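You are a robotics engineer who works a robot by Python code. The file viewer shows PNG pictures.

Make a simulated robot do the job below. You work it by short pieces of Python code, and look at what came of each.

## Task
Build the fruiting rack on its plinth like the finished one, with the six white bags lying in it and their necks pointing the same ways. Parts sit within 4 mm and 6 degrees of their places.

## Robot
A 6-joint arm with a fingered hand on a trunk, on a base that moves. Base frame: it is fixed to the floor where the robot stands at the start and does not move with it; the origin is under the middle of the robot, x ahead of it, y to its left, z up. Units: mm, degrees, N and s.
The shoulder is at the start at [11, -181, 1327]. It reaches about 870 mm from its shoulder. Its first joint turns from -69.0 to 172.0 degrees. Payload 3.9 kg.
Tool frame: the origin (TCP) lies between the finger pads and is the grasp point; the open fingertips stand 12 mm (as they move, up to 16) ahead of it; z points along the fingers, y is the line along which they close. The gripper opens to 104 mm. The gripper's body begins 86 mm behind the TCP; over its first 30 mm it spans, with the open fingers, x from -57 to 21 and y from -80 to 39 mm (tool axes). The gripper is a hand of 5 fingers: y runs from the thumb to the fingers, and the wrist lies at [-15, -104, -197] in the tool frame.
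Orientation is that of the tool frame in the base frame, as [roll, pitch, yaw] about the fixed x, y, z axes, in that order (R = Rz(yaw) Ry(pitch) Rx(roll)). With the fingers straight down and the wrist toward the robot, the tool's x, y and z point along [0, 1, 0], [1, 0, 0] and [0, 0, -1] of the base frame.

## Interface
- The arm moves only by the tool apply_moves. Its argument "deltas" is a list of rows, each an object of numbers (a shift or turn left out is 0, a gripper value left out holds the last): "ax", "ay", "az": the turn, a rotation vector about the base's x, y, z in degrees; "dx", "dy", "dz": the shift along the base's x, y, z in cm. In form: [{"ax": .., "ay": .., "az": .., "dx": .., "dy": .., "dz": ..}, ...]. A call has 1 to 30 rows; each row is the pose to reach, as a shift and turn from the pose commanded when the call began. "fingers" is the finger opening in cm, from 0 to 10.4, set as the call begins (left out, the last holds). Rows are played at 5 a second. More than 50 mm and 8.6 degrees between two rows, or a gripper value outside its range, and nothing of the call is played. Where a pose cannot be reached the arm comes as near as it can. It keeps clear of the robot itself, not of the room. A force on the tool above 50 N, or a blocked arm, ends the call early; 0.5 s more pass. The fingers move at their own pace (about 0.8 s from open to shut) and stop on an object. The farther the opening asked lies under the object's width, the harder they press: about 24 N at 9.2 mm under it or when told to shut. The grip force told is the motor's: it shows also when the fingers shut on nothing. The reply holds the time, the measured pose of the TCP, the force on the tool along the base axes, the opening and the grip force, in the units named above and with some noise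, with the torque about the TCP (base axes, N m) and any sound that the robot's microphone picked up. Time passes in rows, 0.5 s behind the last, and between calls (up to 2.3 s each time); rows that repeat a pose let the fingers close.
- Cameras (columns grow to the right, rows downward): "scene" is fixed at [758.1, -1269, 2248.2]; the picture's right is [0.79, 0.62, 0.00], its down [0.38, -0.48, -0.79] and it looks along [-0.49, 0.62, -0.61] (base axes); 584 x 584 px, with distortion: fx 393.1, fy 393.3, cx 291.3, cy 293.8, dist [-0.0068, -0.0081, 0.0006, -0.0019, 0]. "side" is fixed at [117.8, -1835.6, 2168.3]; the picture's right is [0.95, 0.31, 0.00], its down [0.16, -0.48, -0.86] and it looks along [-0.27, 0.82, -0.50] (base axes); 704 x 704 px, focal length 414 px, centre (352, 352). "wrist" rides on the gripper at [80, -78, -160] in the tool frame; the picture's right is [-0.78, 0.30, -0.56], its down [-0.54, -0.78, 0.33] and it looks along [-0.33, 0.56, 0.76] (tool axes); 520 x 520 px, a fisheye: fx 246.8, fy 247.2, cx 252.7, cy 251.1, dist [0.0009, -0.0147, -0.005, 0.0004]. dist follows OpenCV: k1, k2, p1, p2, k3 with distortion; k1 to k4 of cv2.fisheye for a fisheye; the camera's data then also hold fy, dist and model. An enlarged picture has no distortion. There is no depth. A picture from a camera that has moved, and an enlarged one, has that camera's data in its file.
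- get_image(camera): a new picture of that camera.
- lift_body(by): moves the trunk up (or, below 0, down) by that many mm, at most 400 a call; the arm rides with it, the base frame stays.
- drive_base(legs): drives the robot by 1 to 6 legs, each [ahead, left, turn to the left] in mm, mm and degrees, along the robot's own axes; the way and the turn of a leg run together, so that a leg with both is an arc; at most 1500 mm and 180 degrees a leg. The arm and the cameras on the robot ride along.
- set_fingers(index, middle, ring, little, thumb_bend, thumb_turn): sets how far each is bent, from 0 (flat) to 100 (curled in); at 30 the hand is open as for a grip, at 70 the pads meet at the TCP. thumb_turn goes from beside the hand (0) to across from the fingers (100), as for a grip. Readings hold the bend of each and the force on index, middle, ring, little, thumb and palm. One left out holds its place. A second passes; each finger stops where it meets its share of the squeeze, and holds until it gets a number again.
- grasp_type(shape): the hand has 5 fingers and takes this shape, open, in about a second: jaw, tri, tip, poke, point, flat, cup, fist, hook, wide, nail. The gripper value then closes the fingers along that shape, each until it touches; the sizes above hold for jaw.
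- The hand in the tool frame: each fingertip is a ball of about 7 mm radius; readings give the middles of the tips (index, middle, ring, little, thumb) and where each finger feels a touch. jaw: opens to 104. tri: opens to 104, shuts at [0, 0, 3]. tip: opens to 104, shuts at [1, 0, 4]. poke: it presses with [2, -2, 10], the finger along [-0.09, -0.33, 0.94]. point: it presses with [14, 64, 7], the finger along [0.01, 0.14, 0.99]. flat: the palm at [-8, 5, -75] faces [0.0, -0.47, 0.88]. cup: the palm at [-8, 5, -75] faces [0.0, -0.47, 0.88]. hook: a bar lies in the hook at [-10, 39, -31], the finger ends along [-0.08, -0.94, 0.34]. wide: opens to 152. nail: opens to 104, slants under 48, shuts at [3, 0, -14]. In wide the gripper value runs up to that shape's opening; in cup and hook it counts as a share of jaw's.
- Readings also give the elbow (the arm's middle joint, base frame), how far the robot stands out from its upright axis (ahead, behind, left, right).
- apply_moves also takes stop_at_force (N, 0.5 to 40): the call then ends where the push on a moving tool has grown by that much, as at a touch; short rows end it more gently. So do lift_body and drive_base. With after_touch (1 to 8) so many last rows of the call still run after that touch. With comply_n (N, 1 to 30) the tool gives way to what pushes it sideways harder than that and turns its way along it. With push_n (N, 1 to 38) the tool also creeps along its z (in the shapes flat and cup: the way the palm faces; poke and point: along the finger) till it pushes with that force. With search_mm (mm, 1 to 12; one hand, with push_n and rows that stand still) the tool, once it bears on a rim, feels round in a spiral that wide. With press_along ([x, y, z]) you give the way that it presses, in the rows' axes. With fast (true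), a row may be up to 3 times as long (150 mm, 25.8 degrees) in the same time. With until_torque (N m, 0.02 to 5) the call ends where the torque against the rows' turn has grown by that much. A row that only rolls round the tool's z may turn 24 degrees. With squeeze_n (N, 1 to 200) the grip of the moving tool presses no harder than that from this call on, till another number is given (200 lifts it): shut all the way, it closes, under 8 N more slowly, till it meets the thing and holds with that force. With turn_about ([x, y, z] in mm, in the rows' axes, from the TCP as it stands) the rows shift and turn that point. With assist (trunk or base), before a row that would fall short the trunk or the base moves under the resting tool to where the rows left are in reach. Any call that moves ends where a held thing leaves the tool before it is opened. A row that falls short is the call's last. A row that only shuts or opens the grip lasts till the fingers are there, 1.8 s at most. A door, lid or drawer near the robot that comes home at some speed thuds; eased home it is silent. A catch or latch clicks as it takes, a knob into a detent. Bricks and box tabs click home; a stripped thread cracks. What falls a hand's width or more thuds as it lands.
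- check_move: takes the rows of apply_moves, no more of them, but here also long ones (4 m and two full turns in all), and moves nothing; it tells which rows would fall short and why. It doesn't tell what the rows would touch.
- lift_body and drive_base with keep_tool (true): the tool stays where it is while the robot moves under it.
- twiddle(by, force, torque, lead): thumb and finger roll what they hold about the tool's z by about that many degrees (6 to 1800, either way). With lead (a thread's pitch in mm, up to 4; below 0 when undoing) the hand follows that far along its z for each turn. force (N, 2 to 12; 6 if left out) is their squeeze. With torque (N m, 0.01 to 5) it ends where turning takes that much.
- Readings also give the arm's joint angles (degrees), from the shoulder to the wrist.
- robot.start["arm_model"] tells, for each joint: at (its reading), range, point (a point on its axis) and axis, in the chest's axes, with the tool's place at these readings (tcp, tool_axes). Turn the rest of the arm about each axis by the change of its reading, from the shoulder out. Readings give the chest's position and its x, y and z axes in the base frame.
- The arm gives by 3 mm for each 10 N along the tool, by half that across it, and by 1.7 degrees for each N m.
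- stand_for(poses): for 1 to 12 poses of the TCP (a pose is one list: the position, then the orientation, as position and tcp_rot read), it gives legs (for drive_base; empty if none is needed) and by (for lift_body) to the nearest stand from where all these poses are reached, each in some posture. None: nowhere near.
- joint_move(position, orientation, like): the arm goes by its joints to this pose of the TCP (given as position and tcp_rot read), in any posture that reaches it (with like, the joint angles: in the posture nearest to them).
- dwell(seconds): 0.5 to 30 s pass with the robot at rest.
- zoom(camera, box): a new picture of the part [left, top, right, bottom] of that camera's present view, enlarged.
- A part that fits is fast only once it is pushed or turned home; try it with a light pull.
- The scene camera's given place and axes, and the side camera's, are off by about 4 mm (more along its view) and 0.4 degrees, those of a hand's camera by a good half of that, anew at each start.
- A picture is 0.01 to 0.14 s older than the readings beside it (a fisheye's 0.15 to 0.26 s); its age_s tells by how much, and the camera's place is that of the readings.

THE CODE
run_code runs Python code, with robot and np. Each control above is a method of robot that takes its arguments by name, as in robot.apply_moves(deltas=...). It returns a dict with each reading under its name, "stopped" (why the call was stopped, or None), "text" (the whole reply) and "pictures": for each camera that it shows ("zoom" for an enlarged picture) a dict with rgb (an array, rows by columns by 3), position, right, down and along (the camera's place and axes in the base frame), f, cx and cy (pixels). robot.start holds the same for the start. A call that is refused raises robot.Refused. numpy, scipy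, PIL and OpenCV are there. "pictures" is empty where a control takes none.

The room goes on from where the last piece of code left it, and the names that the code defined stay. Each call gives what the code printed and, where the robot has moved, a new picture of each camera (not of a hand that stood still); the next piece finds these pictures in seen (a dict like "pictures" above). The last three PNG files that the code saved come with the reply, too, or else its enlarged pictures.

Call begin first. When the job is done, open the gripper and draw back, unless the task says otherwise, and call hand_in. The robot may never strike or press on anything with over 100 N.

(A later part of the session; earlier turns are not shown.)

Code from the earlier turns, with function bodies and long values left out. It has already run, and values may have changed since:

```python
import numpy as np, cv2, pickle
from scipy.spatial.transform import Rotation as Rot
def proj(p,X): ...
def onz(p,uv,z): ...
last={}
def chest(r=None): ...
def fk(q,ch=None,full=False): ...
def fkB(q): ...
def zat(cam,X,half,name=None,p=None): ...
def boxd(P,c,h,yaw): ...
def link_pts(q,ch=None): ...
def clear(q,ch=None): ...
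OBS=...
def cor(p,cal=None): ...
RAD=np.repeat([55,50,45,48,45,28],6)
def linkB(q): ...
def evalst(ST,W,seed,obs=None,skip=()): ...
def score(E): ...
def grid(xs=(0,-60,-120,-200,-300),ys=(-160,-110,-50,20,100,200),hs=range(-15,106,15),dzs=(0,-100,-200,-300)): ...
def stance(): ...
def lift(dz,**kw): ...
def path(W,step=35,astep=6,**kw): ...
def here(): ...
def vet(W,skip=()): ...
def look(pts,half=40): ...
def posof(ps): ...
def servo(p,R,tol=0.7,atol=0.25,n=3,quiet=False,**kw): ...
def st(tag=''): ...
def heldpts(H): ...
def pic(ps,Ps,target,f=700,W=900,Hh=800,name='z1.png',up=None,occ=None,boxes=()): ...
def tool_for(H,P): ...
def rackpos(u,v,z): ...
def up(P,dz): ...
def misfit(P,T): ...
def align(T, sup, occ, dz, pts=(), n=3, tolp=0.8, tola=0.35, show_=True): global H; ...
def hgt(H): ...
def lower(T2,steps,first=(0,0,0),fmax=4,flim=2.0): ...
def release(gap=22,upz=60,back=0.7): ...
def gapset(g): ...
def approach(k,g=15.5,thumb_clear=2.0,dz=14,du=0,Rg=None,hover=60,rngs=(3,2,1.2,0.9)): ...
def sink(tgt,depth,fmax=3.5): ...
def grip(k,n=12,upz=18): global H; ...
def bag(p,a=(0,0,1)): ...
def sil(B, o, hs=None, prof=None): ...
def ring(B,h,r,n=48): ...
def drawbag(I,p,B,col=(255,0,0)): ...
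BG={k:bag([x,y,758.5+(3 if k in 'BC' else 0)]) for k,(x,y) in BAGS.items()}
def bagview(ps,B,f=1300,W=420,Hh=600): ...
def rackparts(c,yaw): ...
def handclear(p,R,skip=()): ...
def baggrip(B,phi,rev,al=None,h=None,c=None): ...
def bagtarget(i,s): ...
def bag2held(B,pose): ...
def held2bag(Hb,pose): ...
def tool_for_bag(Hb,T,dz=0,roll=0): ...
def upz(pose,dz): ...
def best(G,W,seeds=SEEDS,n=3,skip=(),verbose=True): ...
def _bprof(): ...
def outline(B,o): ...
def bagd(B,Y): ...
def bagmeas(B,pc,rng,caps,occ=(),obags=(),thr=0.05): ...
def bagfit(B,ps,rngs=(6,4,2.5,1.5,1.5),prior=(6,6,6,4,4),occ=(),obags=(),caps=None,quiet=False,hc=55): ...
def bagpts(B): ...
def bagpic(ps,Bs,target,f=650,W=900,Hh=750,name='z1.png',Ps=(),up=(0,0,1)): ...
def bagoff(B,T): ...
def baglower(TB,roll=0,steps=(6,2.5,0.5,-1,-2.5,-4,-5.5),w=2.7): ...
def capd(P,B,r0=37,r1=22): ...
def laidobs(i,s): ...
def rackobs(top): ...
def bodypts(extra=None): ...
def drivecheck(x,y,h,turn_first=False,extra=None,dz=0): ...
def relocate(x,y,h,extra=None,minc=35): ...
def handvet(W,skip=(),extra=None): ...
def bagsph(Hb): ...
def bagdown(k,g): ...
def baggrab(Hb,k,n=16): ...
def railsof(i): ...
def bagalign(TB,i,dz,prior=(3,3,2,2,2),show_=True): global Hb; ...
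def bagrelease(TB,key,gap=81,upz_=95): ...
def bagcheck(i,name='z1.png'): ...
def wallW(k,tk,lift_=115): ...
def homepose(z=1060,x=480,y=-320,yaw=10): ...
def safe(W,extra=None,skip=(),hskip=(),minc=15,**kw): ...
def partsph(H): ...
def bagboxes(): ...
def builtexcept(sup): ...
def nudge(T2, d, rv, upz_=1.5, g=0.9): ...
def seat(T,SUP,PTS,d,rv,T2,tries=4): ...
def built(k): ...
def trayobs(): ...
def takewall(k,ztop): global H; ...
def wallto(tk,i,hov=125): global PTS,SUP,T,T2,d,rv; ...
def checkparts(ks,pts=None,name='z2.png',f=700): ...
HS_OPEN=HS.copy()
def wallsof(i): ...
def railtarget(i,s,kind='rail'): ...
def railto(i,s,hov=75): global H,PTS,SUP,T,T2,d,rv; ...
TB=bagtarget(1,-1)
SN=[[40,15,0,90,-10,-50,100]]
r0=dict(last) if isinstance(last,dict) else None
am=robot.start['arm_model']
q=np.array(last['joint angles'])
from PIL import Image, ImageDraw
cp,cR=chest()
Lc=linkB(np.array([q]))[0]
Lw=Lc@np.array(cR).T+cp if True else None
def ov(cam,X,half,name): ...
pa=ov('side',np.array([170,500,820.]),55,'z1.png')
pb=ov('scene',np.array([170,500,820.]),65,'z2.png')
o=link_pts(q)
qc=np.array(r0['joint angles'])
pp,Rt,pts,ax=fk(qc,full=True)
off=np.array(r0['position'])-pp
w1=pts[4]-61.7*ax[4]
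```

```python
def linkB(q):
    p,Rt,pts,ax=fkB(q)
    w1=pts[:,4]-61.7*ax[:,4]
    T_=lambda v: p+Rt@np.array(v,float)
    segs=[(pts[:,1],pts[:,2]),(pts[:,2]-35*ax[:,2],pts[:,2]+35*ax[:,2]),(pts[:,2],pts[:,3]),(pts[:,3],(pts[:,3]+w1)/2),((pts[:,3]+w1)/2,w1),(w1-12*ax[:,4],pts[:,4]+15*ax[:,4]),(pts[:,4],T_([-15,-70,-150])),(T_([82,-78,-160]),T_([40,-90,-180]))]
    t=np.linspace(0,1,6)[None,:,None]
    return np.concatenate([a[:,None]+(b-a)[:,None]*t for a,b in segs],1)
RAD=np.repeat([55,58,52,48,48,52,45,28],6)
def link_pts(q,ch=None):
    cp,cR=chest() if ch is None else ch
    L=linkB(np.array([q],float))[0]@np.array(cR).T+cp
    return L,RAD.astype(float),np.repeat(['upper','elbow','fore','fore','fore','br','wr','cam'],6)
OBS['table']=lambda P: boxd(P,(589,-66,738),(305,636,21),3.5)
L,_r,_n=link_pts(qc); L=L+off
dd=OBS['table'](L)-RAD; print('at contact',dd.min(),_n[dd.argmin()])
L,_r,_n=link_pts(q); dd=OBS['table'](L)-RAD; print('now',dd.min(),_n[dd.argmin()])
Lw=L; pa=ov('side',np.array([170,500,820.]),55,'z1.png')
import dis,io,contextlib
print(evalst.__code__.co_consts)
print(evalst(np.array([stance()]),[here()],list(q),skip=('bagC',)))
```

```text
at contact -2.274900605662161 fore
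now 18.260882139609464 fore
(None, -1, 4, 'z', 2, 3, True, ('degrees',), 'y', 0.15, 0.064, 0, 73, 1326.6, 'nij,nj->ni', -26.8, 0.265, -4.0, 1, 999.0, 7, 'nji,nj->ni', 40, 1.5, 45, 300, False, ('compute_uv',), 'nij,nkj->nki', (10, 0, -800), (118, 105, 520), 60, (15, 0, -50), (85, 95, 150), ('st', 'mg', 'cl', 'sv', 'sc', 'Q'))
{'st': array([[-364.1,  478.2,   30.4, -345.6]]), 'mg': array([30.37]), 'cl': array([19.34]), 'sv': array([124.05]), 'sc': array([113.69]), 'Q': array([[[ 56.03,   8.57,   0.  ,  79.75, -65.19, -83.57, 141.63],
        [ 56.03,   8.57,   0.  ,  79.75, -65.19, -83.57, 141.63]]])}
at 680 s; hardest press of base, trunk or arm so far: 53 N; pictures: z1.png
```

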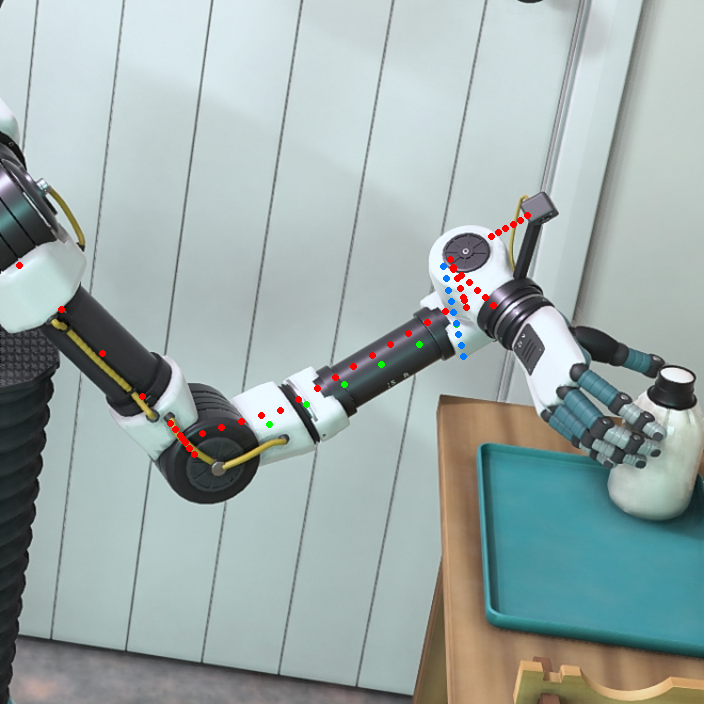

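```python
_old=linkB
def linkB(q):
    p,Rt,pts,ax=fkB(q)
    w1=pts[:,4]-61.7*ax[:,4]
    T_=lambda v: p+Rt@np.array(v,float)
    segs=[(pts[:,1],pts[:,2]),(pts[:,2]-40*ax[:,2],pts[:,2]+40*ax[:,2]),(pts[:,2],pts[:,3]),(pts[:,3],(pts[:,3]+w1)/2),((pts[:,3]+w1)/2,w1),(w1-12*ax[:,4],pts[:,4]+15*ax[:,4]),(pts[:,4],T_([-15,-70,-150])),(T_([82,-78,-160]),T_([40,-90,-180]))]
    t=np.linspace(0,1,6)[None,:,None]
    return np.concatenate([a[:,None]+(b-a)[:,None]*t for a,b in segs],1)
p_,R_=here()
_=path([(p_+[0,0,130],R_)],step=20)
ps=look(bagpts(BG['C']))
Bc=bagfit(BG['C'],ps,prior=(6,6,1,.2,.2))
def top_by(E,n=5,minmg=15,minsv=50,minsc=20):
    ok=(E['mg']>minmg)&(E['sv']>minsv)&(E['sc']>minsc)
    idx=np.where(ok)[0]; idx=idx[np.argsort(-(np.minimum(E['cl'][idx],90)+0.3*np.minimum(E['mg'][idx],30)))][:n]
    for i in idx: print('  ',E['st'][i],'mg %.0f cl %.0f sv %.0f self %.0f'%(E['mg'][i],E['cl'][i],E['sv'][i],E['sc'][i]),np.delete(E['Q'][i,-1],2).round(0))
    if not len(idx): print('   none')
G=grid(xs=(-120,-200,-280,-360,-440),ys=(200,300,400,500,600),hs=range(-15,76,10),dzs=(-100,-150,-200,-255,-300,-350))
for al in (15,25,35):
  for phi in (-25,-10,10):
    g_=baggrip(BG['C'],phi,0,al=al,h=63)
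    print(al,phi,handclear(g_[0],g_[1],skip=('bagC',))[:3])
    E=evalst(G,[upz(g_,170),g_],SN[0],skip=('bagC',)); top_by(E,2)
```

```text
pos [428.1 405.9 997.5] rot [-176.5  -76.   -12.9] F [-0.2 -0.7  0.3] T [-0.04, 0.02, 0.03] gap 104.0 ff 0.0 stop: None
bagfit n 26 inl 1.00 med 0.10 x [-2.06 -0.41  0.02  0.01  0.01] sd [1.03 0.46 1.   0.2  0.2 ] p [435.07 403.62 761.72] a [-0.0, -0.0, 1.0]
15 -25 [(9, 'teal', 19), (21, 'table', 19), (56, 'bagD', 0)]
   [-360.  600.   15. -350.] mg 17 cl -9 sv 99 self 128 [ 64.  -1.  58. -76. -82. 155.]
   [-280.  600.   15. -300.] mg 19 cl -11 sv 118 self 60 [ 46.  -3.  74. -78. -83. 153.]
15 -10 [(9, 'teal', 19), (21, 'table', 19), (64, 'bagD', 7)]
   [-360.  600.   15. -350.] mg 25 cl -12 sv 111 self 103 [ 56.   2.  74. -65. -70. 142.]
   [-280.  600.   15. -300.] mg 21 cl -12 sv 117 self 30 [ 38.  -1.  88. -69. -70. 143.]
15 10 [(9, 'teal', 19), (21, 'table', 19), (44, 'bagD', 7)]
   [-280.  600.   15. -350.] mg 30 cl 5 sv 113 self 39 [ 37.   7. 108. -42. -65. 120.]
   [-360.  600.   15. -350.] mg 32 cl 1 sv 106 self 89 [ 48.   9.  89. -42. -58. 125.]
25 -25 [(14, 'teal', 19), (26, 'table', 19), (56, 'bagD', 0)]
   [-440.  600.   25. -350.] mg 17 cl 29 sv 58 self 173 [ 78.  13.  35. -62. -82. 155.]
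   [-360.  600.   15. -300.] mg 19 cl 26 sv 86 self 128 [ 64.  -1.  49. -69. -84. 153.]
25 -10 [(14, 'teal', 19), (26, 'table', 19), (63, 'bagD', 7)]
   [-440.  600.   25. -350.] mg 33 cl 22 sv 95 self 153 [ 67.  17.  58. -51. -74. 139.]
   [-360.  600.   15. -300.] mg 24 cl 23 sv 108 self 99 [ 55.   2.  67. -61. -73. 139.]
25 10 [(14, 'teal', 19), (26, 'table', 19), (43, 'bagD', 7)]
   [-360.  600.    5. -350.] mg 16 cl 41 sv 110 self 102 [ 58.  -7.  80. -45. -61. 110.]
   [-360.  600.   15. -350.] mg 31 cl 36 sv 122 self 102 [ 52.   8.  89. -37. -69. 113.]
35 -25 [(20, 'teal', 19), (32, 'table', 19), (56, 'bagD', 0)]
   [-440.  600.   35. -300.] mg 22 cl 61 sv 57 self 171 [ 71.  25.  35. -48. -85. 150.]
   [-280.  600.   15. -200.] mg 17 cl 61 sv 99 self 61 [ 46.  -3.  56. -64. -87. 151.]
35 -10 [(20, 'teal', 19), (32, 'table', 19), (62, 'bagD', 7)]
   [-440.  600.   15. -350.] mg 26 cl 57 sv 58 self 163 [ 80.   4.  40. -55. -74. 134.]
   [-440.  600.   25. -300.] mg 32 cl 56 sv 78 self 155 [ 68.  16.  46. -48. -74. 137.]
35 10 [(20, 'teal', 19), (32, 'table', 19), (43, 'bagD', 7)]
   [-440.  600.   15. -350.] mg 31 cl 67 sv 98 self 153 [ 70.   8.  61. -36. -66. 110.]
   [-360.  600.   15. -255.] mg 30 cl 65 sv 113 self 83 [ 47.   7.  74. -39. -64. 116.]
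at 682 s; hardest press of base, trunk or arm so far: 53 N; pictures: scene, wrist, side, 1749_zoom.png, 1750_zoom.png, 1751_zoom.png
```

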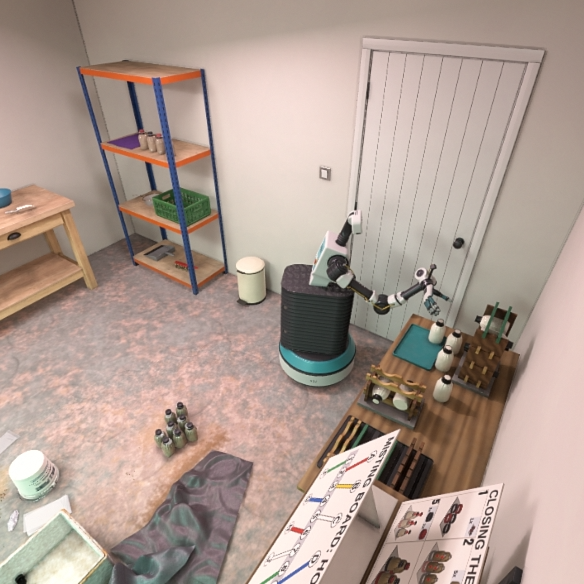

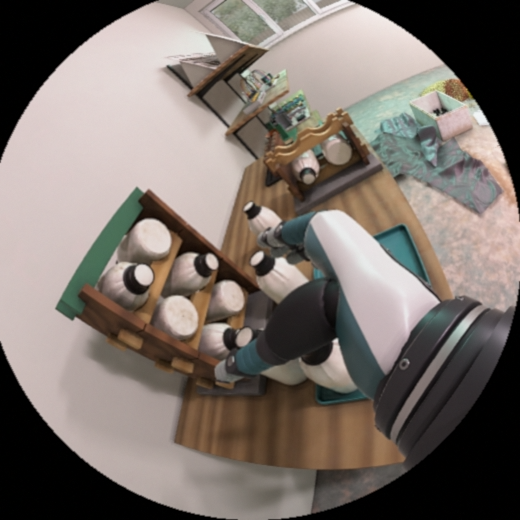

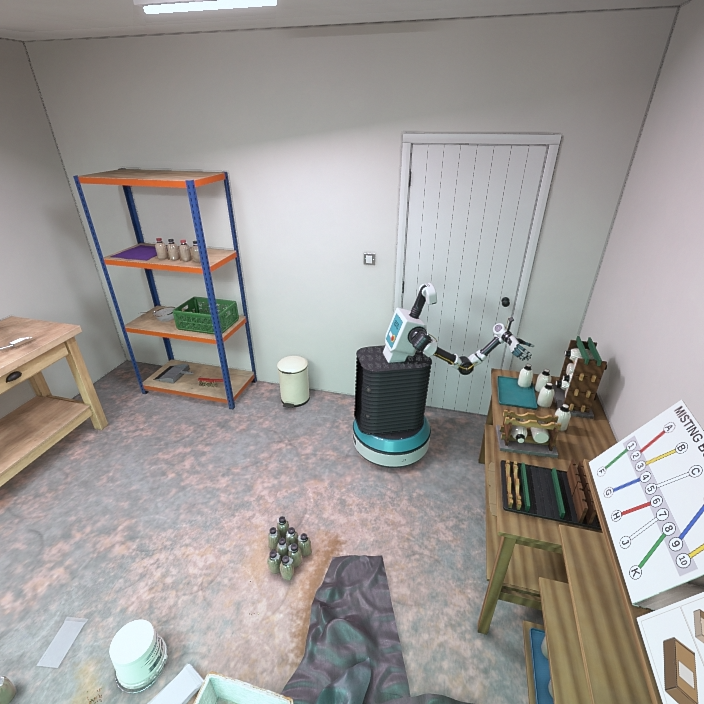

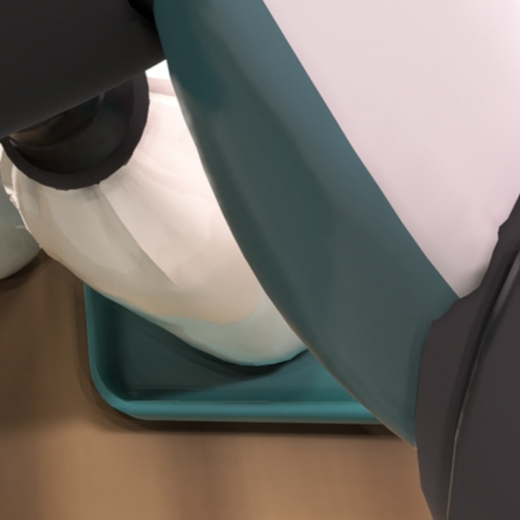

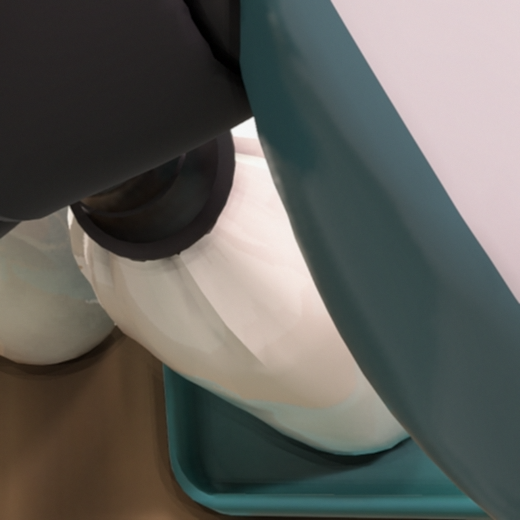

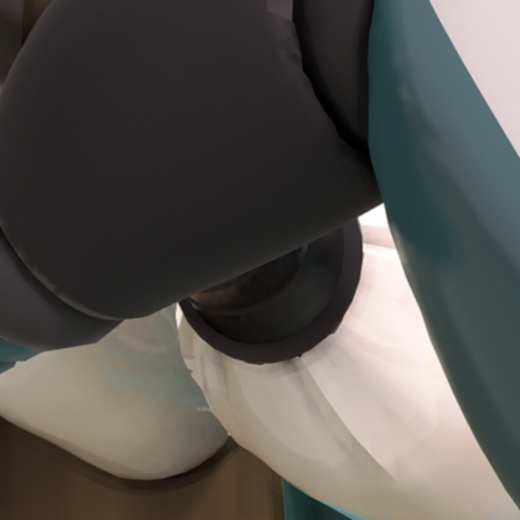

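```python
G=grid(xs=(-320,-360,-400,-440),ys=(480,520,560),hs=range(5,46,5),dzs=(-220,-255,-290,-320,-350))
for al in (28,32):
  for phi in (0,10,18):
    g_=baggrip(BG['C'],phi,0,al=al,h=63)
    hs_=np.array(HS_OPEN); X=g_[1].apply(hs_[:,:3])+g_[0]
    print(al,phi,handclear(g_[0],g_[1],skip=('bagC',))[:3],'bag clr',np.sort(bagd(BG['C'],X)-hs_[:,3])[:8].round(0))
    E=evalst(G,[upz(g_,170),g_],SN[0],skip=('bagC',)); top_by(E,2)
g=baggrip(BG['C'],10,0,al=28,h=63)
Hb=bag2held(BG['C'],g); pl=tool_for_bag(Hb,TB); print(Hb,pl[0],pl[1].as_euler('xyz',degrees=True))
print(handclear(pl[0],pl[1])[:6])
E=evalst(grid(xs=(-120,-200,-280,-360),ys=(-100,0,100,200,300),hs=range(-15,76,15),dzs=(0,-70,-140,-200,-255)),[upz(pl,140),pl],[37,35,0,80,11,-85,6],skip=('bagC',)); top_by(E,6)
```

```text
28 0 [(16, 'teal', 19), (28, 'table', 19), (53, 'bagD', 7)] bag clr [-47. -24.  16.  16.  17.  17.  18.  23.]
   [-440.  560.   25. -350.] mg 34 cl 36 sv 105 self 147 [ 65.  15.  65. -45. -72. 128.]
   [-400.  560.   20. -320.] mg 30 cl 36 sv 110 self 119 [ 58.   7.  69. -50. -71. 129.]
28 10 [(16, 'teal', 19), (28, 'table', 19), (43, 'bagD', 7)] bag clr [-47. -24.  16.  16.  17.  17.  18.  23.]
   [-400.  560.   15. -350.] mg 26 cl 47 sv 115 self 122 [ 61.   3.  76. -42. -67. 114.]
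   [-360.  560.   15. -320.] mg 25 cl 46 sv 118 self 90 [ 52.   2.  83. -44. -67. 115.]
28 18 [(16, 'teal', 19), (28, 'table', 19), (35, 'bagD', 7)] bag clr [-47. -24.  16.  16.  17.  17.  18.  23.]
   [-400.  560.   15. -350.] mg 29 cl 55 sv 119 self 119 [ 59.   6.  81. -32. -64. 106.]
   [-400.  560.   10. -350.] mg 22 cl 57 sv 112 self 121 [ 62.  -1.  75. -36. -61. 105.]
32 0 [(18, 'teal', 19), (30, 'table', 19), (53, 'bagD', 7)] bag clr [-47. -24. -21.  16.  16.  17.  17.  18.]
   [-440.  560.   20. -350.] mg 31 cl 50 sv 94 self 153 [ 71.   8.  58. -48. -72. 125.]
   [-400.  560.   15. -320.] mg 23 cl 50 sv 105 self 127 [ 64.   1.  62. -52. -71. 126.]
32 10 [(18, 'teal', 19), (30, 'table', 19), (43, 'bagD', 7)] bag clr [-47. -24. -21.  16.  16.  17.  17.  18.]
   [-440.  560.   20. -350.] mg 34 cl 58 sv 108 self 147 [ 66.  11.  67. -37. -68. 115.]
   [-400.  560.   15. -320.] mg 26 cl 58 sv 112 self 118 [ 60.   3.  70. -42. -66. 115.]
32 18 [(18, 'teal', 19), (30, 'table', 19), (35, 'bagD', 7)] bag clr [-47. -24. -21.  16.  16.  17.  17.  18.]
   [-440.  560.   15. -350.] mg 29 cl 66 sv 109 self 145 [ 68.   7.  66. -32. -62. 106.]
   [-400.  560.   15. -320.] mg 29 cl 66 sv 116 self 114 [ 57.   6.  76. -33. -63. 106.]
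{'p': array([-55.16,   0.  ,  30.46]), 'a': array([ 0.88,  0.  , -0.47])} [ 380.89 -105.42  937.7 ] [180.    28.    97.67]
[(7, 'R1b', 7), (24, 'R1a', 15), (28, 'W0a', 0), (54, 'laid0+1', 7), (64, 'laid0-1', 7), (81, 'W0b', 8)]
   [-200.  300.   15.    0.] mg 35 cl 119 sv 52 self 121 [  4.  39.  93.   8. -63.   6.]
   [-200.  300.    0.    0.] mg 30 cl 119 sv 126 self 21 [ 25.  14.  80.  -3. -63. -18.]
   [-280.  300.    0.    0.] mg 34 cl 119 sv 85 self 74 [ 42.  11.  52.  -7. -52. -19.]
   [-280.  300.    0.  -70.] mg 34 cl 119 sv 102 self 85 [ 44.  12.  62.  -6. -64. -21.]
   [-280.  300.   15.    0.] mg 36 cl 119 sv 98 self 99 [ 24.  31.  71.   4. -58.  -6.]
   [-360.  300.   30.  -70.] mg 38 cl 119 sv 51 self 159 [ 20.  52.  67.  20. -60.   1.]
at 682 s; hardest press of base, trunk or arm so far: 53 N; pictures: none, as the robot has not moved
```

```python
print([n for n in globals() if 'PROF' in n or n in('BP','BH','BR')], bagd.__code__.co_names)
pr=_bprof(); print(type(pr), np.shape(pr))
def bagdist(B,X):
    a=B['a']; h=(X-B['p'])@a; r=np.linalg.norm(X-B['p']-np.outer(h,a),axis=1)
    prof=np.array([(0,0),(0,30),(6,36),(80,36),(95,32),(108,22),(114,21),(118,18),(138,17),(138,0)],float)
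    S=np.concatenate([prof[i]+(prof[i+1]-prof[i])*np.linspace(0,1,30)[:,None] for i in range(len(prof)-1)])
    return np.hypot(h[:,None]-S[None,:,0],r[:,None]-S[None,:,1]).min(1)
for dz in (0,30,60,90,120):
    X=g[1].apply(hs_[:,:3])+g[0]+[0,0,dz]
    dd=bagdist(BG['C'],X)-hs_[:,3]; i=np.argsort(dd)[:6]; print(dz,[(int(j),round(dd[j])) for j in i])
```

```text
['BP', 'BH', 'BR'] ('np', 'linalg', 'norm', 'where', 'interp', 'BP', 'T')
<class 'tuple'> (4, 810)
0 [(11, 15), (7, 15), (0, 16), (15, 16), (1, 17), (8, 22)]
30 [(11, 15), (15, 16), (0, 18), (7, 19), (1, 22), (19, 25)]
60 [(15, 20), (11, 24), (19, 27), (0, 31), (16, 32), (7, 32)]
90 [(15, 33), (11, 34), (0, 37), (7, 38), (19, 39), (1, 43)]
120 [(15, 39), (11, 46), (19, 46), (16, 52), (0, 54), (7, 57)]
at 682 s; hardest press of base, trunk or arm so far: 53 N; pictures: none, as the robot has not moved
```

```python
BG['C']=dict(p=np.array([434.0,403.0,761.7]),a=np.array([0,0,1.]))
g=baggrip(BG['C'],12,0,al=28,h=63)
p_,R_=here()
_=safe([(np.array([390,420,1040.]),g[1])])
relocate(-395,552,16); print(stance())
_=safe([upz(g,170)])
_=vet([upz(g,60),g],skip=('bagC',))
print(stance())
```

```text
st [-364.  478.   30. -346.] score 0.99 mg 15 cl 81 sv 127 self 155 [ 71.   9.  80. -64. -88. 127.] [  77.   11.   97.  -42. -100.   93.]
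every row is in reach
hand clearance (66, 'bagC', 19, [428.0, 406.0, 997.0])
 pos [ 390.3  420.1 1038.2] rot [179.6 -62.1  12.6] F [0.7 1.5 0.6] T [-0.02, 0.02, 0.01] gap 104.0 ff 0.1 stop: None
drive clearance (101, 'table') True tool ends at [ 321.25  308.11 1038.2 ]
drive [-393.3, 555.0, 15.7] pos [ 320.7  306.5 1039.7] rot [-179.7  -62.1   -2.8] F [0.1 0.  0.2] T [-0.01, 0.0, 0.02] gap 104.0 ff 0.0 stop: None
[-393.3  555.    15.7 -345. ]
st [-393.  555.   16. -345.] score 0.98 mg 15 cl 135 sv 129 self 166 [  77.   11.   98.  -42. -100.   93.] [ 79.   4.  77. -37. -81. 100.]
every row is in reach
hand clearance (71, 'bagC', 15, [433.0, 403.0, 995.0])
 pos [432.3 403.1 994.2] rot [-179.6  -61.6   11.7] F [ 0.5 -0.4  0.9] T [0.02, -0.01, 0.0] gap 104.0 ff 0.0 stop: None
st [-393.  555.   16. -345.] score 1.37 mg 27 cl 48 sv 117 self 116 [ 79.   4.  77. -37. -81.  99.] [ 59.   4.  78. -40. -66. 113.]
every row is in reach
[-393.3  555.    15.7 -344.9]
at 688 s; hardest press of base, trunk or arm so far: 53 N; pictures: scene, wrist, side
```

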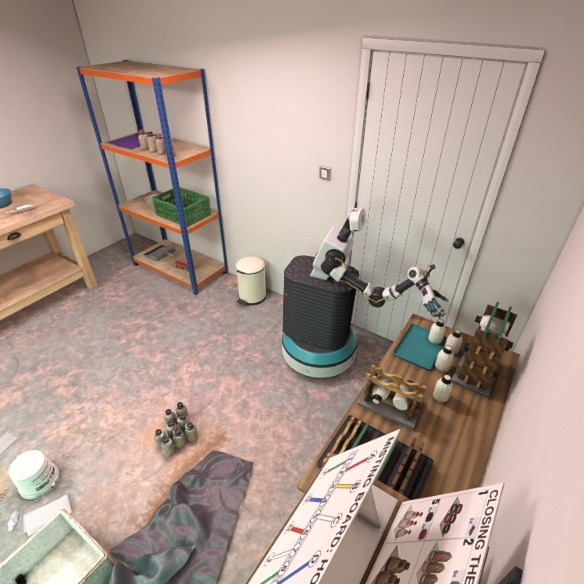

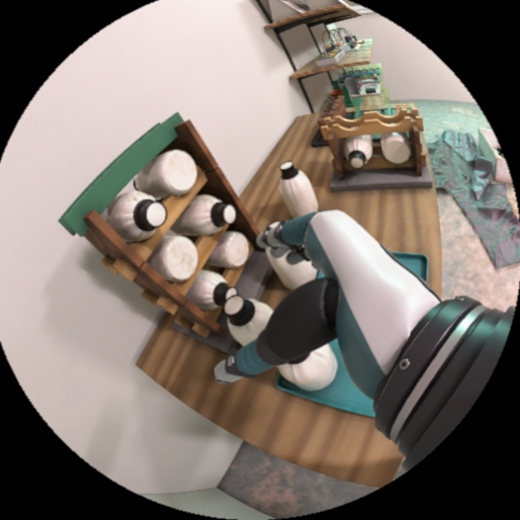

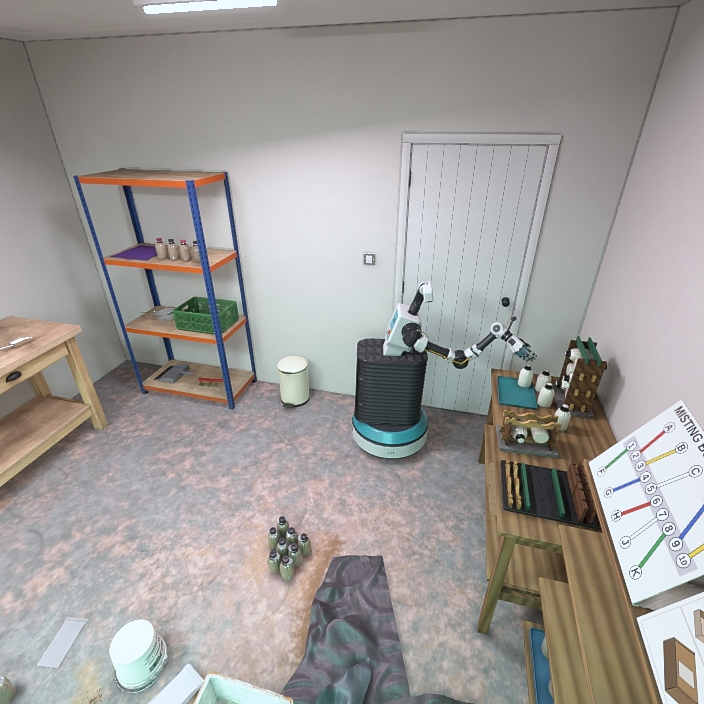

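```python
_=path([upz(g,75)],step=15)
_=path([upz(g,35)],step=8,stop_at_force=4)
q=np.array(last['joint angles']); L,_r,_n=link_pts(q); dd=OBS['table'](L)-RAD; print('now',dd.min(),_n[dd.argmin()], last['elbow'], stance())
pa=zat('side',np.array([230,470,820.]),45,'z1.png'); pb=zat('scene',np.array([230,470,820.]),55,'z2.png')
Bc=bagfit(BG['C'],look(bagpts(BG['C'])),prior=(4,4,1,.2,.2))
```

```text
pos [432.3 402.4 899.8] rot [179.8 -62.4  12.3] F [0.  0.4 0.1] T [-0.02, 0.0, -0.01] gap 104.0 ff 0.1 stop: None
 pos [433.6 403.2 859.5] rot [179.4 -61.8  12.6] F [ 0.6 -0.2  0.2] T [-0.03, -0.02, 0.01] gap 104.0 ff 0.0 stop: None
now 70.91453363332487 fore [-8.7, 451.1, 751.3] [-393.3  555.    15.7 -344.9]
bagfit n 81 inl 0.75 med 0.31 x [-3.27 -1.52  0.89 -0.01  0.06] sd [1.01 0.44 0.74 0.2  0.19] p [437.27 404.57 762.59] a [0.0, -0.001, 1.0]
at 692 s; hardest press of base, trunk or arm so far: 53 N; pictures: scene, wrist, side, z1.png, z2.png
```

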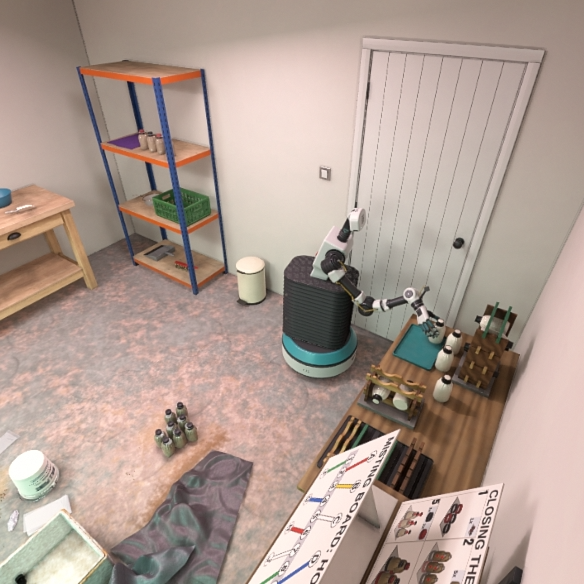

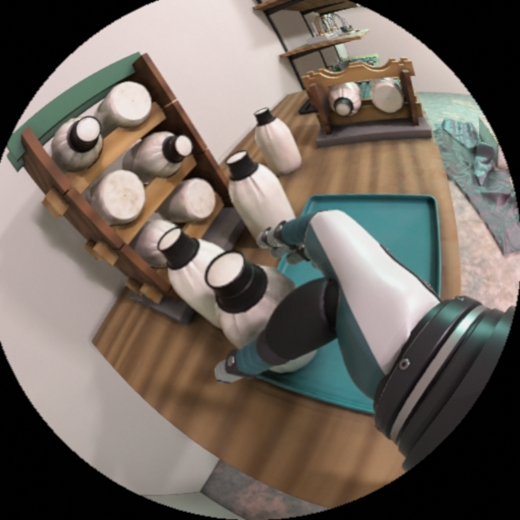

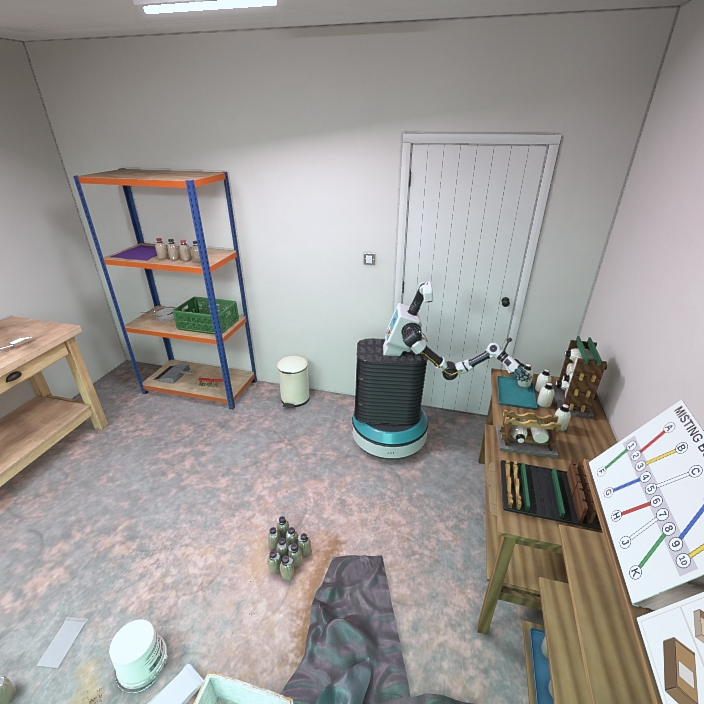

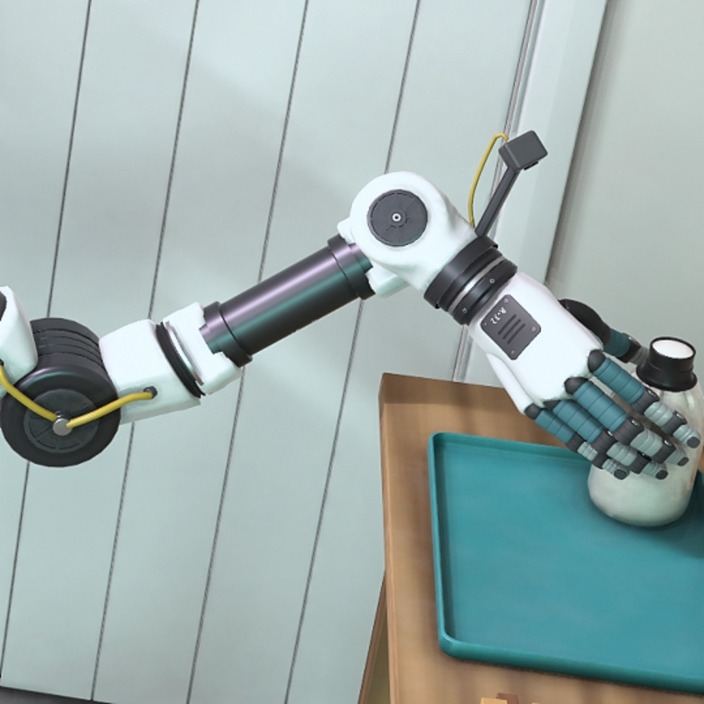

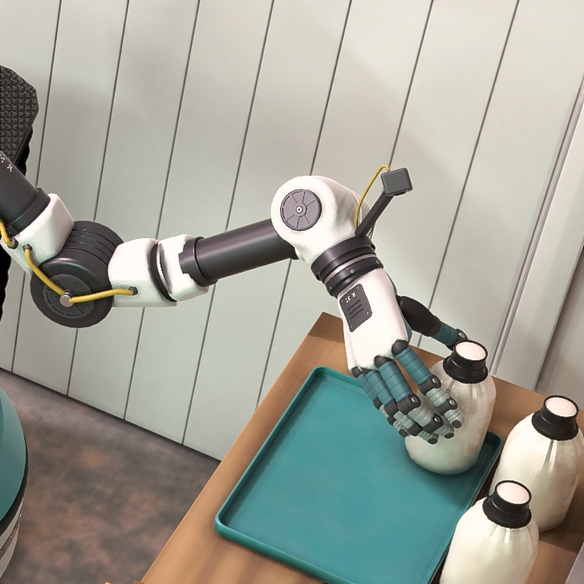

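```python
BG['C']=dict(p=np.array([435.5,404.0,761.7]),a=np.array([0,0,1.]))
g=baggrip(BG['C'],12,0,al=28,h=62)
r=path([upz(g,5)],step=5,stop_at_force=4)
assert not r['stopped']
servo(g[0],g[1],n=2,stop_at_force=4)
st()
ps=look(bagpts(BG['C']),55)
Bc=bagfit(BG['C'],ps,prior=(2,2,1,.2,.2))
Hb=bag2held(Bc,posof(ps)); print(Hb)
Hb=baggrab(Hb,'C'); print(Hb)
```

```text
pos [433.5 402.6 828.7] rot [179.9 -62.1  12.2] F [-1.2  0.   0.1] T [-0.02, 0.02, 0.01] gap 104.0 ff 0.0 stop: None
servo 2 at [434.97 403.44 823.37] err [-0.45  0.36  0.33] [ 0.25 -0.33 -0.11] F [0.4, 0.7, -0.7]
 p [434.97 403.44 823.37] F [-0.16 -0.06 -0.15] T [-0.01, -0.02, -0.02] ff [0.0, 0.0, 0.1, 0.0, 0.0, 0.0] gap 104.0 tips [[6.4, 59.1, 3.5], [-10.9, 58.6, 4.4], [0.5, -59.6, 1.4]] 
bagfit n 110 inl 0.85 med 0.30 x [-0.87  0.35  1.8  -0.01  0.05] sd [0.71 0.29 0.4  0.2  0.17] p [436.36 403.7  763.5 ] a [0.0, -0.001, 1.0]
{'p': array([-52.23,   0.05,  29.55]), 'a': array([ 0.88,  0.  , -0.47])}
gap 69.4 ff 0.7 [0.7, 0.6, 0.0, 0.1, 0.6, 0.0] tips [[6.2, 40.7, 4.0], [-10.8, 41.8, 4.2], [-27.8, 42.4, 0.4], [-41.9, 34.1, -11.2], [0.1, -42.5, 3.2]] bend [44.0, 43.0, 43.0, 49.0, 43.0, 99.0]
gap 67.6 ff 5.0 [2.9, 2.1, 0.2, 0.0, 5.0, 0.1] tips [[5.5, 40.4, 3.9], [-11.3, 40.4, 3.6], [-26.8, 40.9, -0.1], [-43.8, 35.5, -12.8], [-0.8, -41.3, 3.1]] bend [45.0, 44.0, 44.0, 50.0, 44.0, 99.0]
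grip p [435.08 403.66 823.49] F [0.13 0.35 0.  ] T [-0.06, -0.04, 0.04] ff [8.3, 5.4, 1.6, 0.0, 14.7, 0.0] gap 66.2 tips [[5.5, 40.4, 3.9], [-11.3, 40.4, 3.6], [0.3, -40.0, 2.8]] 
['touch: [[6.1, 35.8, 3.7], [-11.4, 35.7, 2.4], [-27.0, 36.3, 1.6], -, [-0.5, -34.6, -0.1]]']
 p [433.86 404.55 836.39] F [-0.25  0.24 -2.75] T [0.01, 0.02, -0.02] ff [8.3, 5.4, 1.5, 0.1, 14.8, 0.1] gap 66.2 tips [[5.5, 40.4, 3.9], [-11.3, 40.4, 3.6], [0.3, -40.0, 2.8]] 
bagfit n 95 inl 0.68 med 0.40 x [ 2.93  3.35 -0.34 -0.1  -0.1 ] sd [1.09 0.49 0.63 1.4  0.75] p [431.69 403.15 776.05] a [0.002, 0.001, 1.0]
{'p': array([-54.28,   0.78,  26.47]), 'a': array([ 0.88,  0.  , -0.47])}
{'p': array([-54.28,   0.78,  26.47]), 'a': array([ 0.88,  0.  , -0.47])}
at 705 s; hardest press of base, trunk or arm so far: 53 N; pictures: scene, wrist, side, z1.png, z2.png
```

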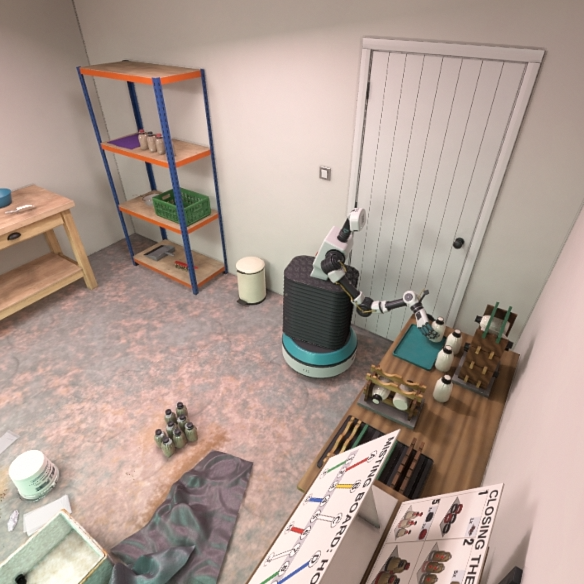

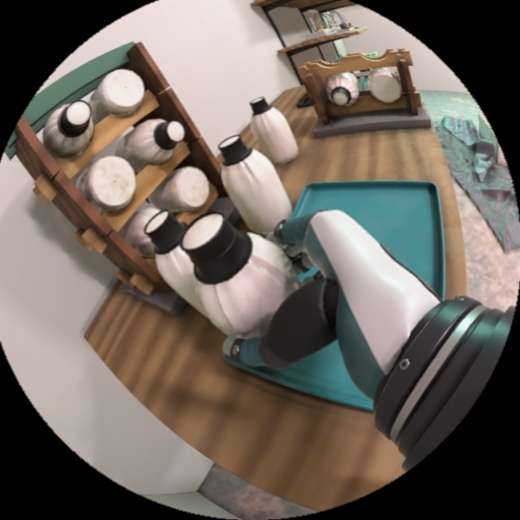

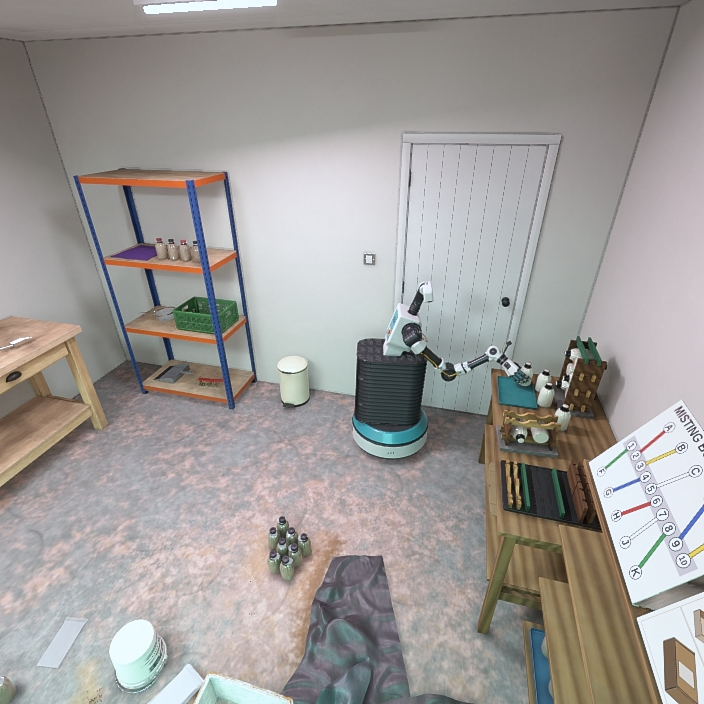

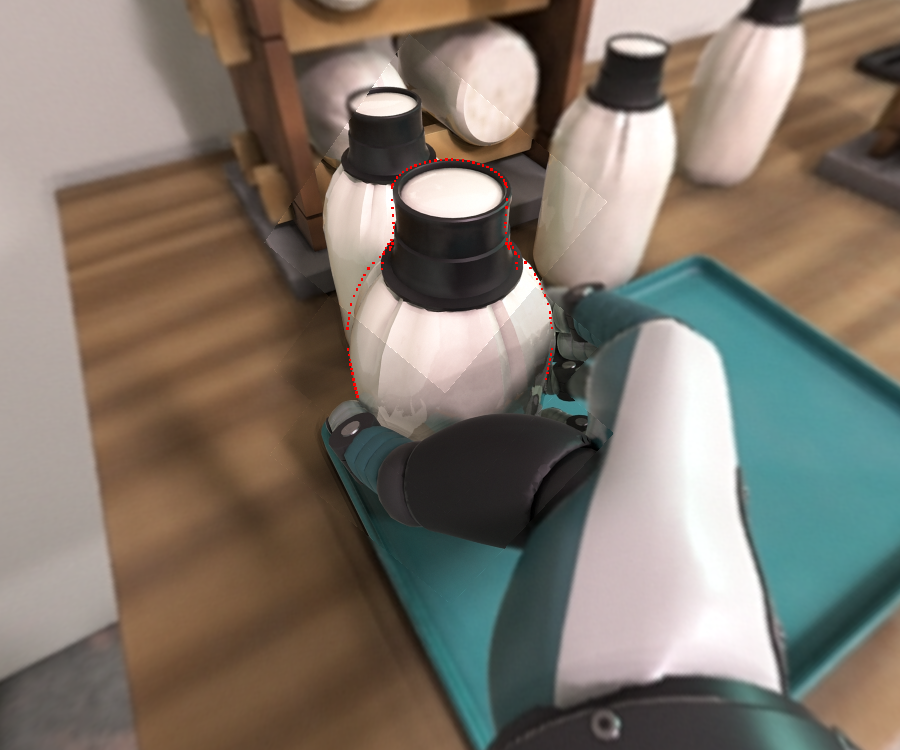

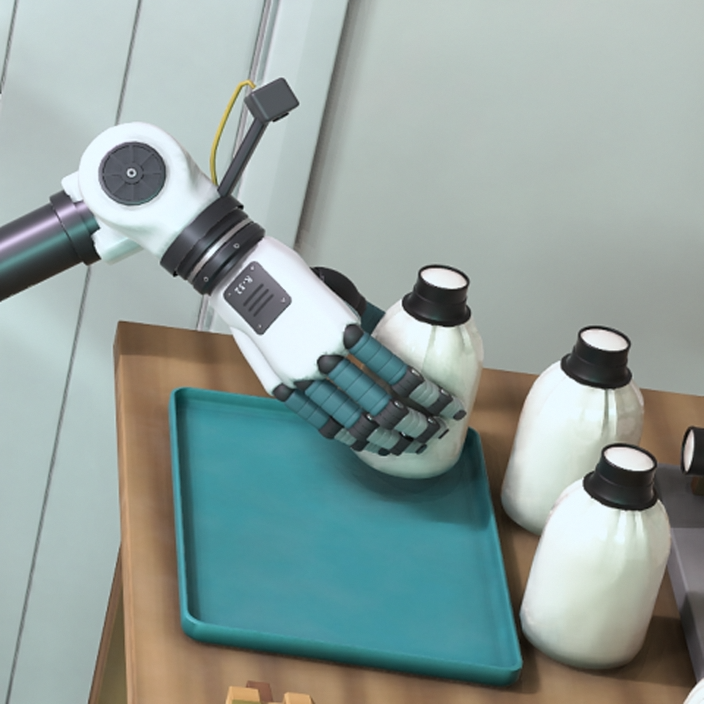

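```python
_=path([upz(here(),160)],step=15)
lift(-60)
st()
TB=bagtarget(1,-1); pl=tool_for_bag(Hb,TB)
print(pl[0],pl[1].as_euler('xyz',degrees=True), stance())
p_,R_=here()
W=[(np.array([330,330,1150.]),Rot.from_euler('z',8,degrees=True)*pl[1])]
_=safe(W,extra=bagsph(Hb),step=25,astep=4)
st()
E=evalst(grid(xs=(-240,-280,-320),ys=(200,250,300),hs=range(0,26,5),dzs=(-60,)),[upz(pl,200),pl],[37,35,0,80,11,-85,6],skip=('bagC',)); top_by(E,6)
```

```text
pos [435.1 405.6 996. ] rot [179.8 -61.7  12.1] F [-0.2  0.  -2.3] T [0.0, 0.02, 0.0] gap 65.4 ff 16.8 stop: None
lift [-413.1, 545.6, 1280.1] pos [ 436.6  403.1 1281.2] rot [-180.   -61.7   12. ] F [-0.6  0.3 -2.8] T [0.0, -0.04, 0.05] gap 65.4 ff 15.8 stop: None
 p [ 436.99  403.89 1280.76] F [-0.6  0.3 -2.8] T [0.0, -0.04, 0.05] ff [8.5, 6.1, 2.2, 0.1, 16.0, 0.0] gap 65.4 tips [[7.0, 39.1, 4.5], [-11.8, 39.6, 2.1], [0.3, -40.0, 2.8]] 
[ 380.4  -108.16  934.44] [180.    28.15  97.74] [-393.3  555.    15.7  -46.5]
st [-393.  555.   16.  -46.] score 1.69 mg 25 cl 348 sv 91 self 127 [ 70.   3.  52. -41. -67. 110.] [ 58.  12.  73. -10. -90. -21.]
every row is in reach
hand clearance (175, 'model', 'held', [437.0, 403.0, 1281.0])
 pos [ 330.4  331.5 1151. ] rot [179.8  27.7 105.7] F [ 0.  -0.7 -3.6] T [-0.04, -0.02, -0.01] gap 65.5 ff 15.8 stop: None
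 p [ 330.58  331.21 1150.3 ] F [ 0.  -0.7 -3.6] T [-0.04, -0.02, -0.01] ff [8.4, 5.6, 1.9, 0.0, 15.5, 0.1] gap 65.5 tips [[7.0, 39.1, 4.5], [-10.8, 39.8, 3.3], [0.3, -40.0, 2.8]] 
   [-320.  250.    5.  -60.] mg 32 cl 115 sv 88 self 91 [ 46.  11.  54. -10. -60. -16.]
   [-320.  300.   10.  -60.] mg 31 cl 115 sv 89 self 108 [ 42.  23.  57.  -0. -60. -17.]
   [-320.  300.    5.  -60.] mg 35 cl 115 sv 78 self 106 [ 48.  16.  50.  -5. -56. -19.]
   [-320.  300.    0.  -60.] mg 33 cl 115 sv 62 self 111 [ 54.  10.  41.  -8. -52. -21.]
   [-280.  300.    0.  -60.] mg 30 cl 115 sv 99 self 83 [ 44.  12.  60.  -6. -61. -21.]
   [-320.  200.    5.  -60.] mg 29 cl 115 sv 94 self 77 [ 46.   6.  57. -16. -62. -13.]
at 719 s; hardest press of base, trunk or arm so far: 53 N; pictures: scene, wrist, side
```

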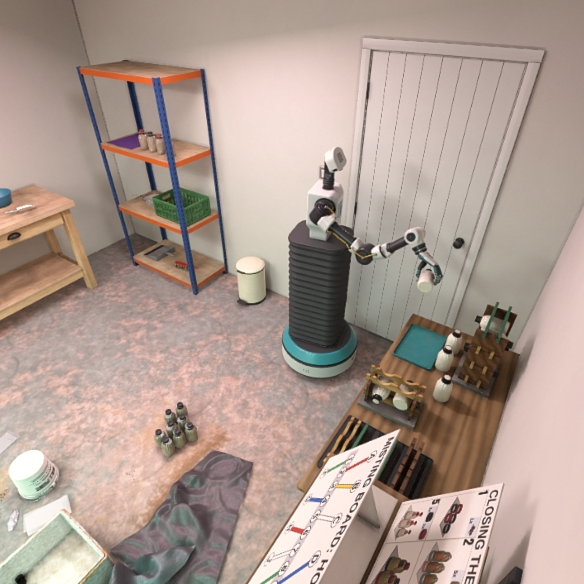

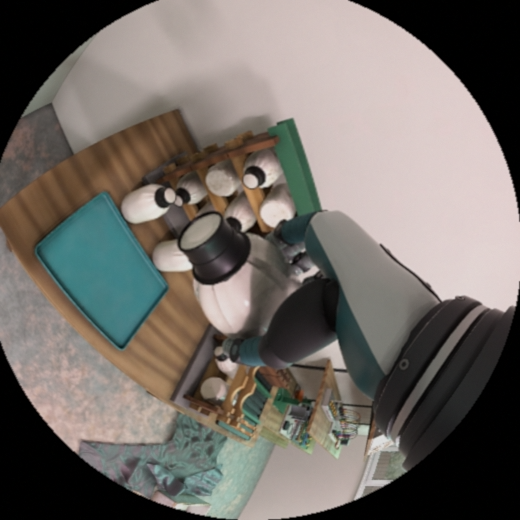

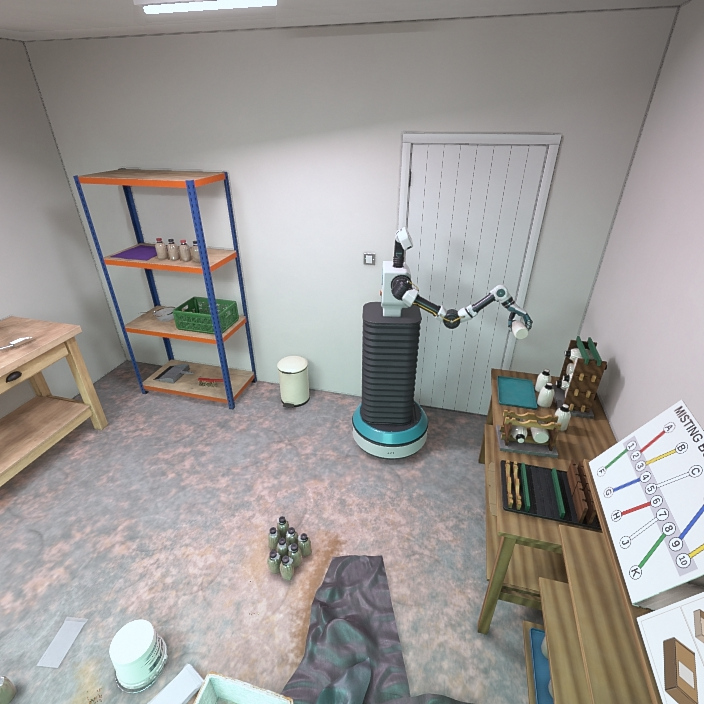

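```python
relocate(-310,260,8,extra=bagsph(Hb)); print(stance())
_=safe([upz(pl,160),upz(pl,50)],extra=bagsph(Hb),step=20,astep=4,minc=5)
_=vet([pl])
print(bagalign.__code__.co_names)
sh=bagalign(TB,1,50); print(sh)
```

```text
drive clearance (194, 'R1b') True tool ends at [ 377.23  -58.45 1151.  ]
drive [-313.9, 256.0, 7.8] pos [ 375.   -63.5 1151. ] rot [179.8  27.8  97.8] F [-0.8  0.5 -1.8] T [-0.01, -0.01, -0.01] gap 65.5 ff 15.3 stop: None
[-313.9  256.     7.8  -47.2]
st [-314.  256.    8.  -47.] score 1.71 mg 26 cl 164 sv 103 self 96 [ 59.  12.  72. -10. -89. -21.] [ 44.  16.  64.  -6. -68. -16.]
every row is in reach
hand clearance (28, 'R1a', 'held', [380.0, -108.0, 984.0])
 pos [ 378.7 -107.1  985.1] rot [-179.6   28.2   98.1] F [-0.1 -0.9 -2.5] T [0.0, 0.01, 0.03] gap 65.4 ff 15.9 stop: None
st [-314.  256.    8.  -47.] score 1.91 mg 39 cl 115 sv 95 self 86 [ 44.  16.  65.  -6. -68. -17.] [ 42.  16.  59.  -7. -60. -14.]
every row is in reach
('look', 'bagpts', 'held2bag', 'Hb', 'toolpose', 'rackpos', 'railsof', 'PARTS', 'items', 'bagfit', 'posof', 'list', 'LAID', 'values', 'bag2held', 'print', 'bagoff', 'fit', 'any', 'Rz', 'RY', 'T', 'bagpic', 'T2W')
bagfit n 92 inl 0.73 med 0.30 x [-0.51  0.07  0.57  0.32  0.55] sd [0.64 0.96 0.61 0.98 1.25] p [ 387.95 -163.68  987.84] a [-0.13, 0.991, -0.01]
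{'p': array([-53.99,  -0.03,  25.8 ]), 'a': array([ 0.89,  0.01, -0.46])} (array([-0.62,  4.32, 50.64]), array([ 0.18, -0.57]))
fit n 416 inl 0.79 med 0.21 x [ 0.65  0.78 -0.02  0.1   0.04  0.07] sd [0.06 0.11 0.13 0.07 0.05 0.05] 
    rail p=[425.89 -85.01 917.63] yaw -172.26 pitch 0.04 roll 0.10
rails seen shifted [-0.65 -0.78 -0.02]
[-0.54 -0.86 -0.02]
at 727 s; hardest press of base, trunk or arm so far: 53 N; pictures: scene, wrist, side, z1.png
```

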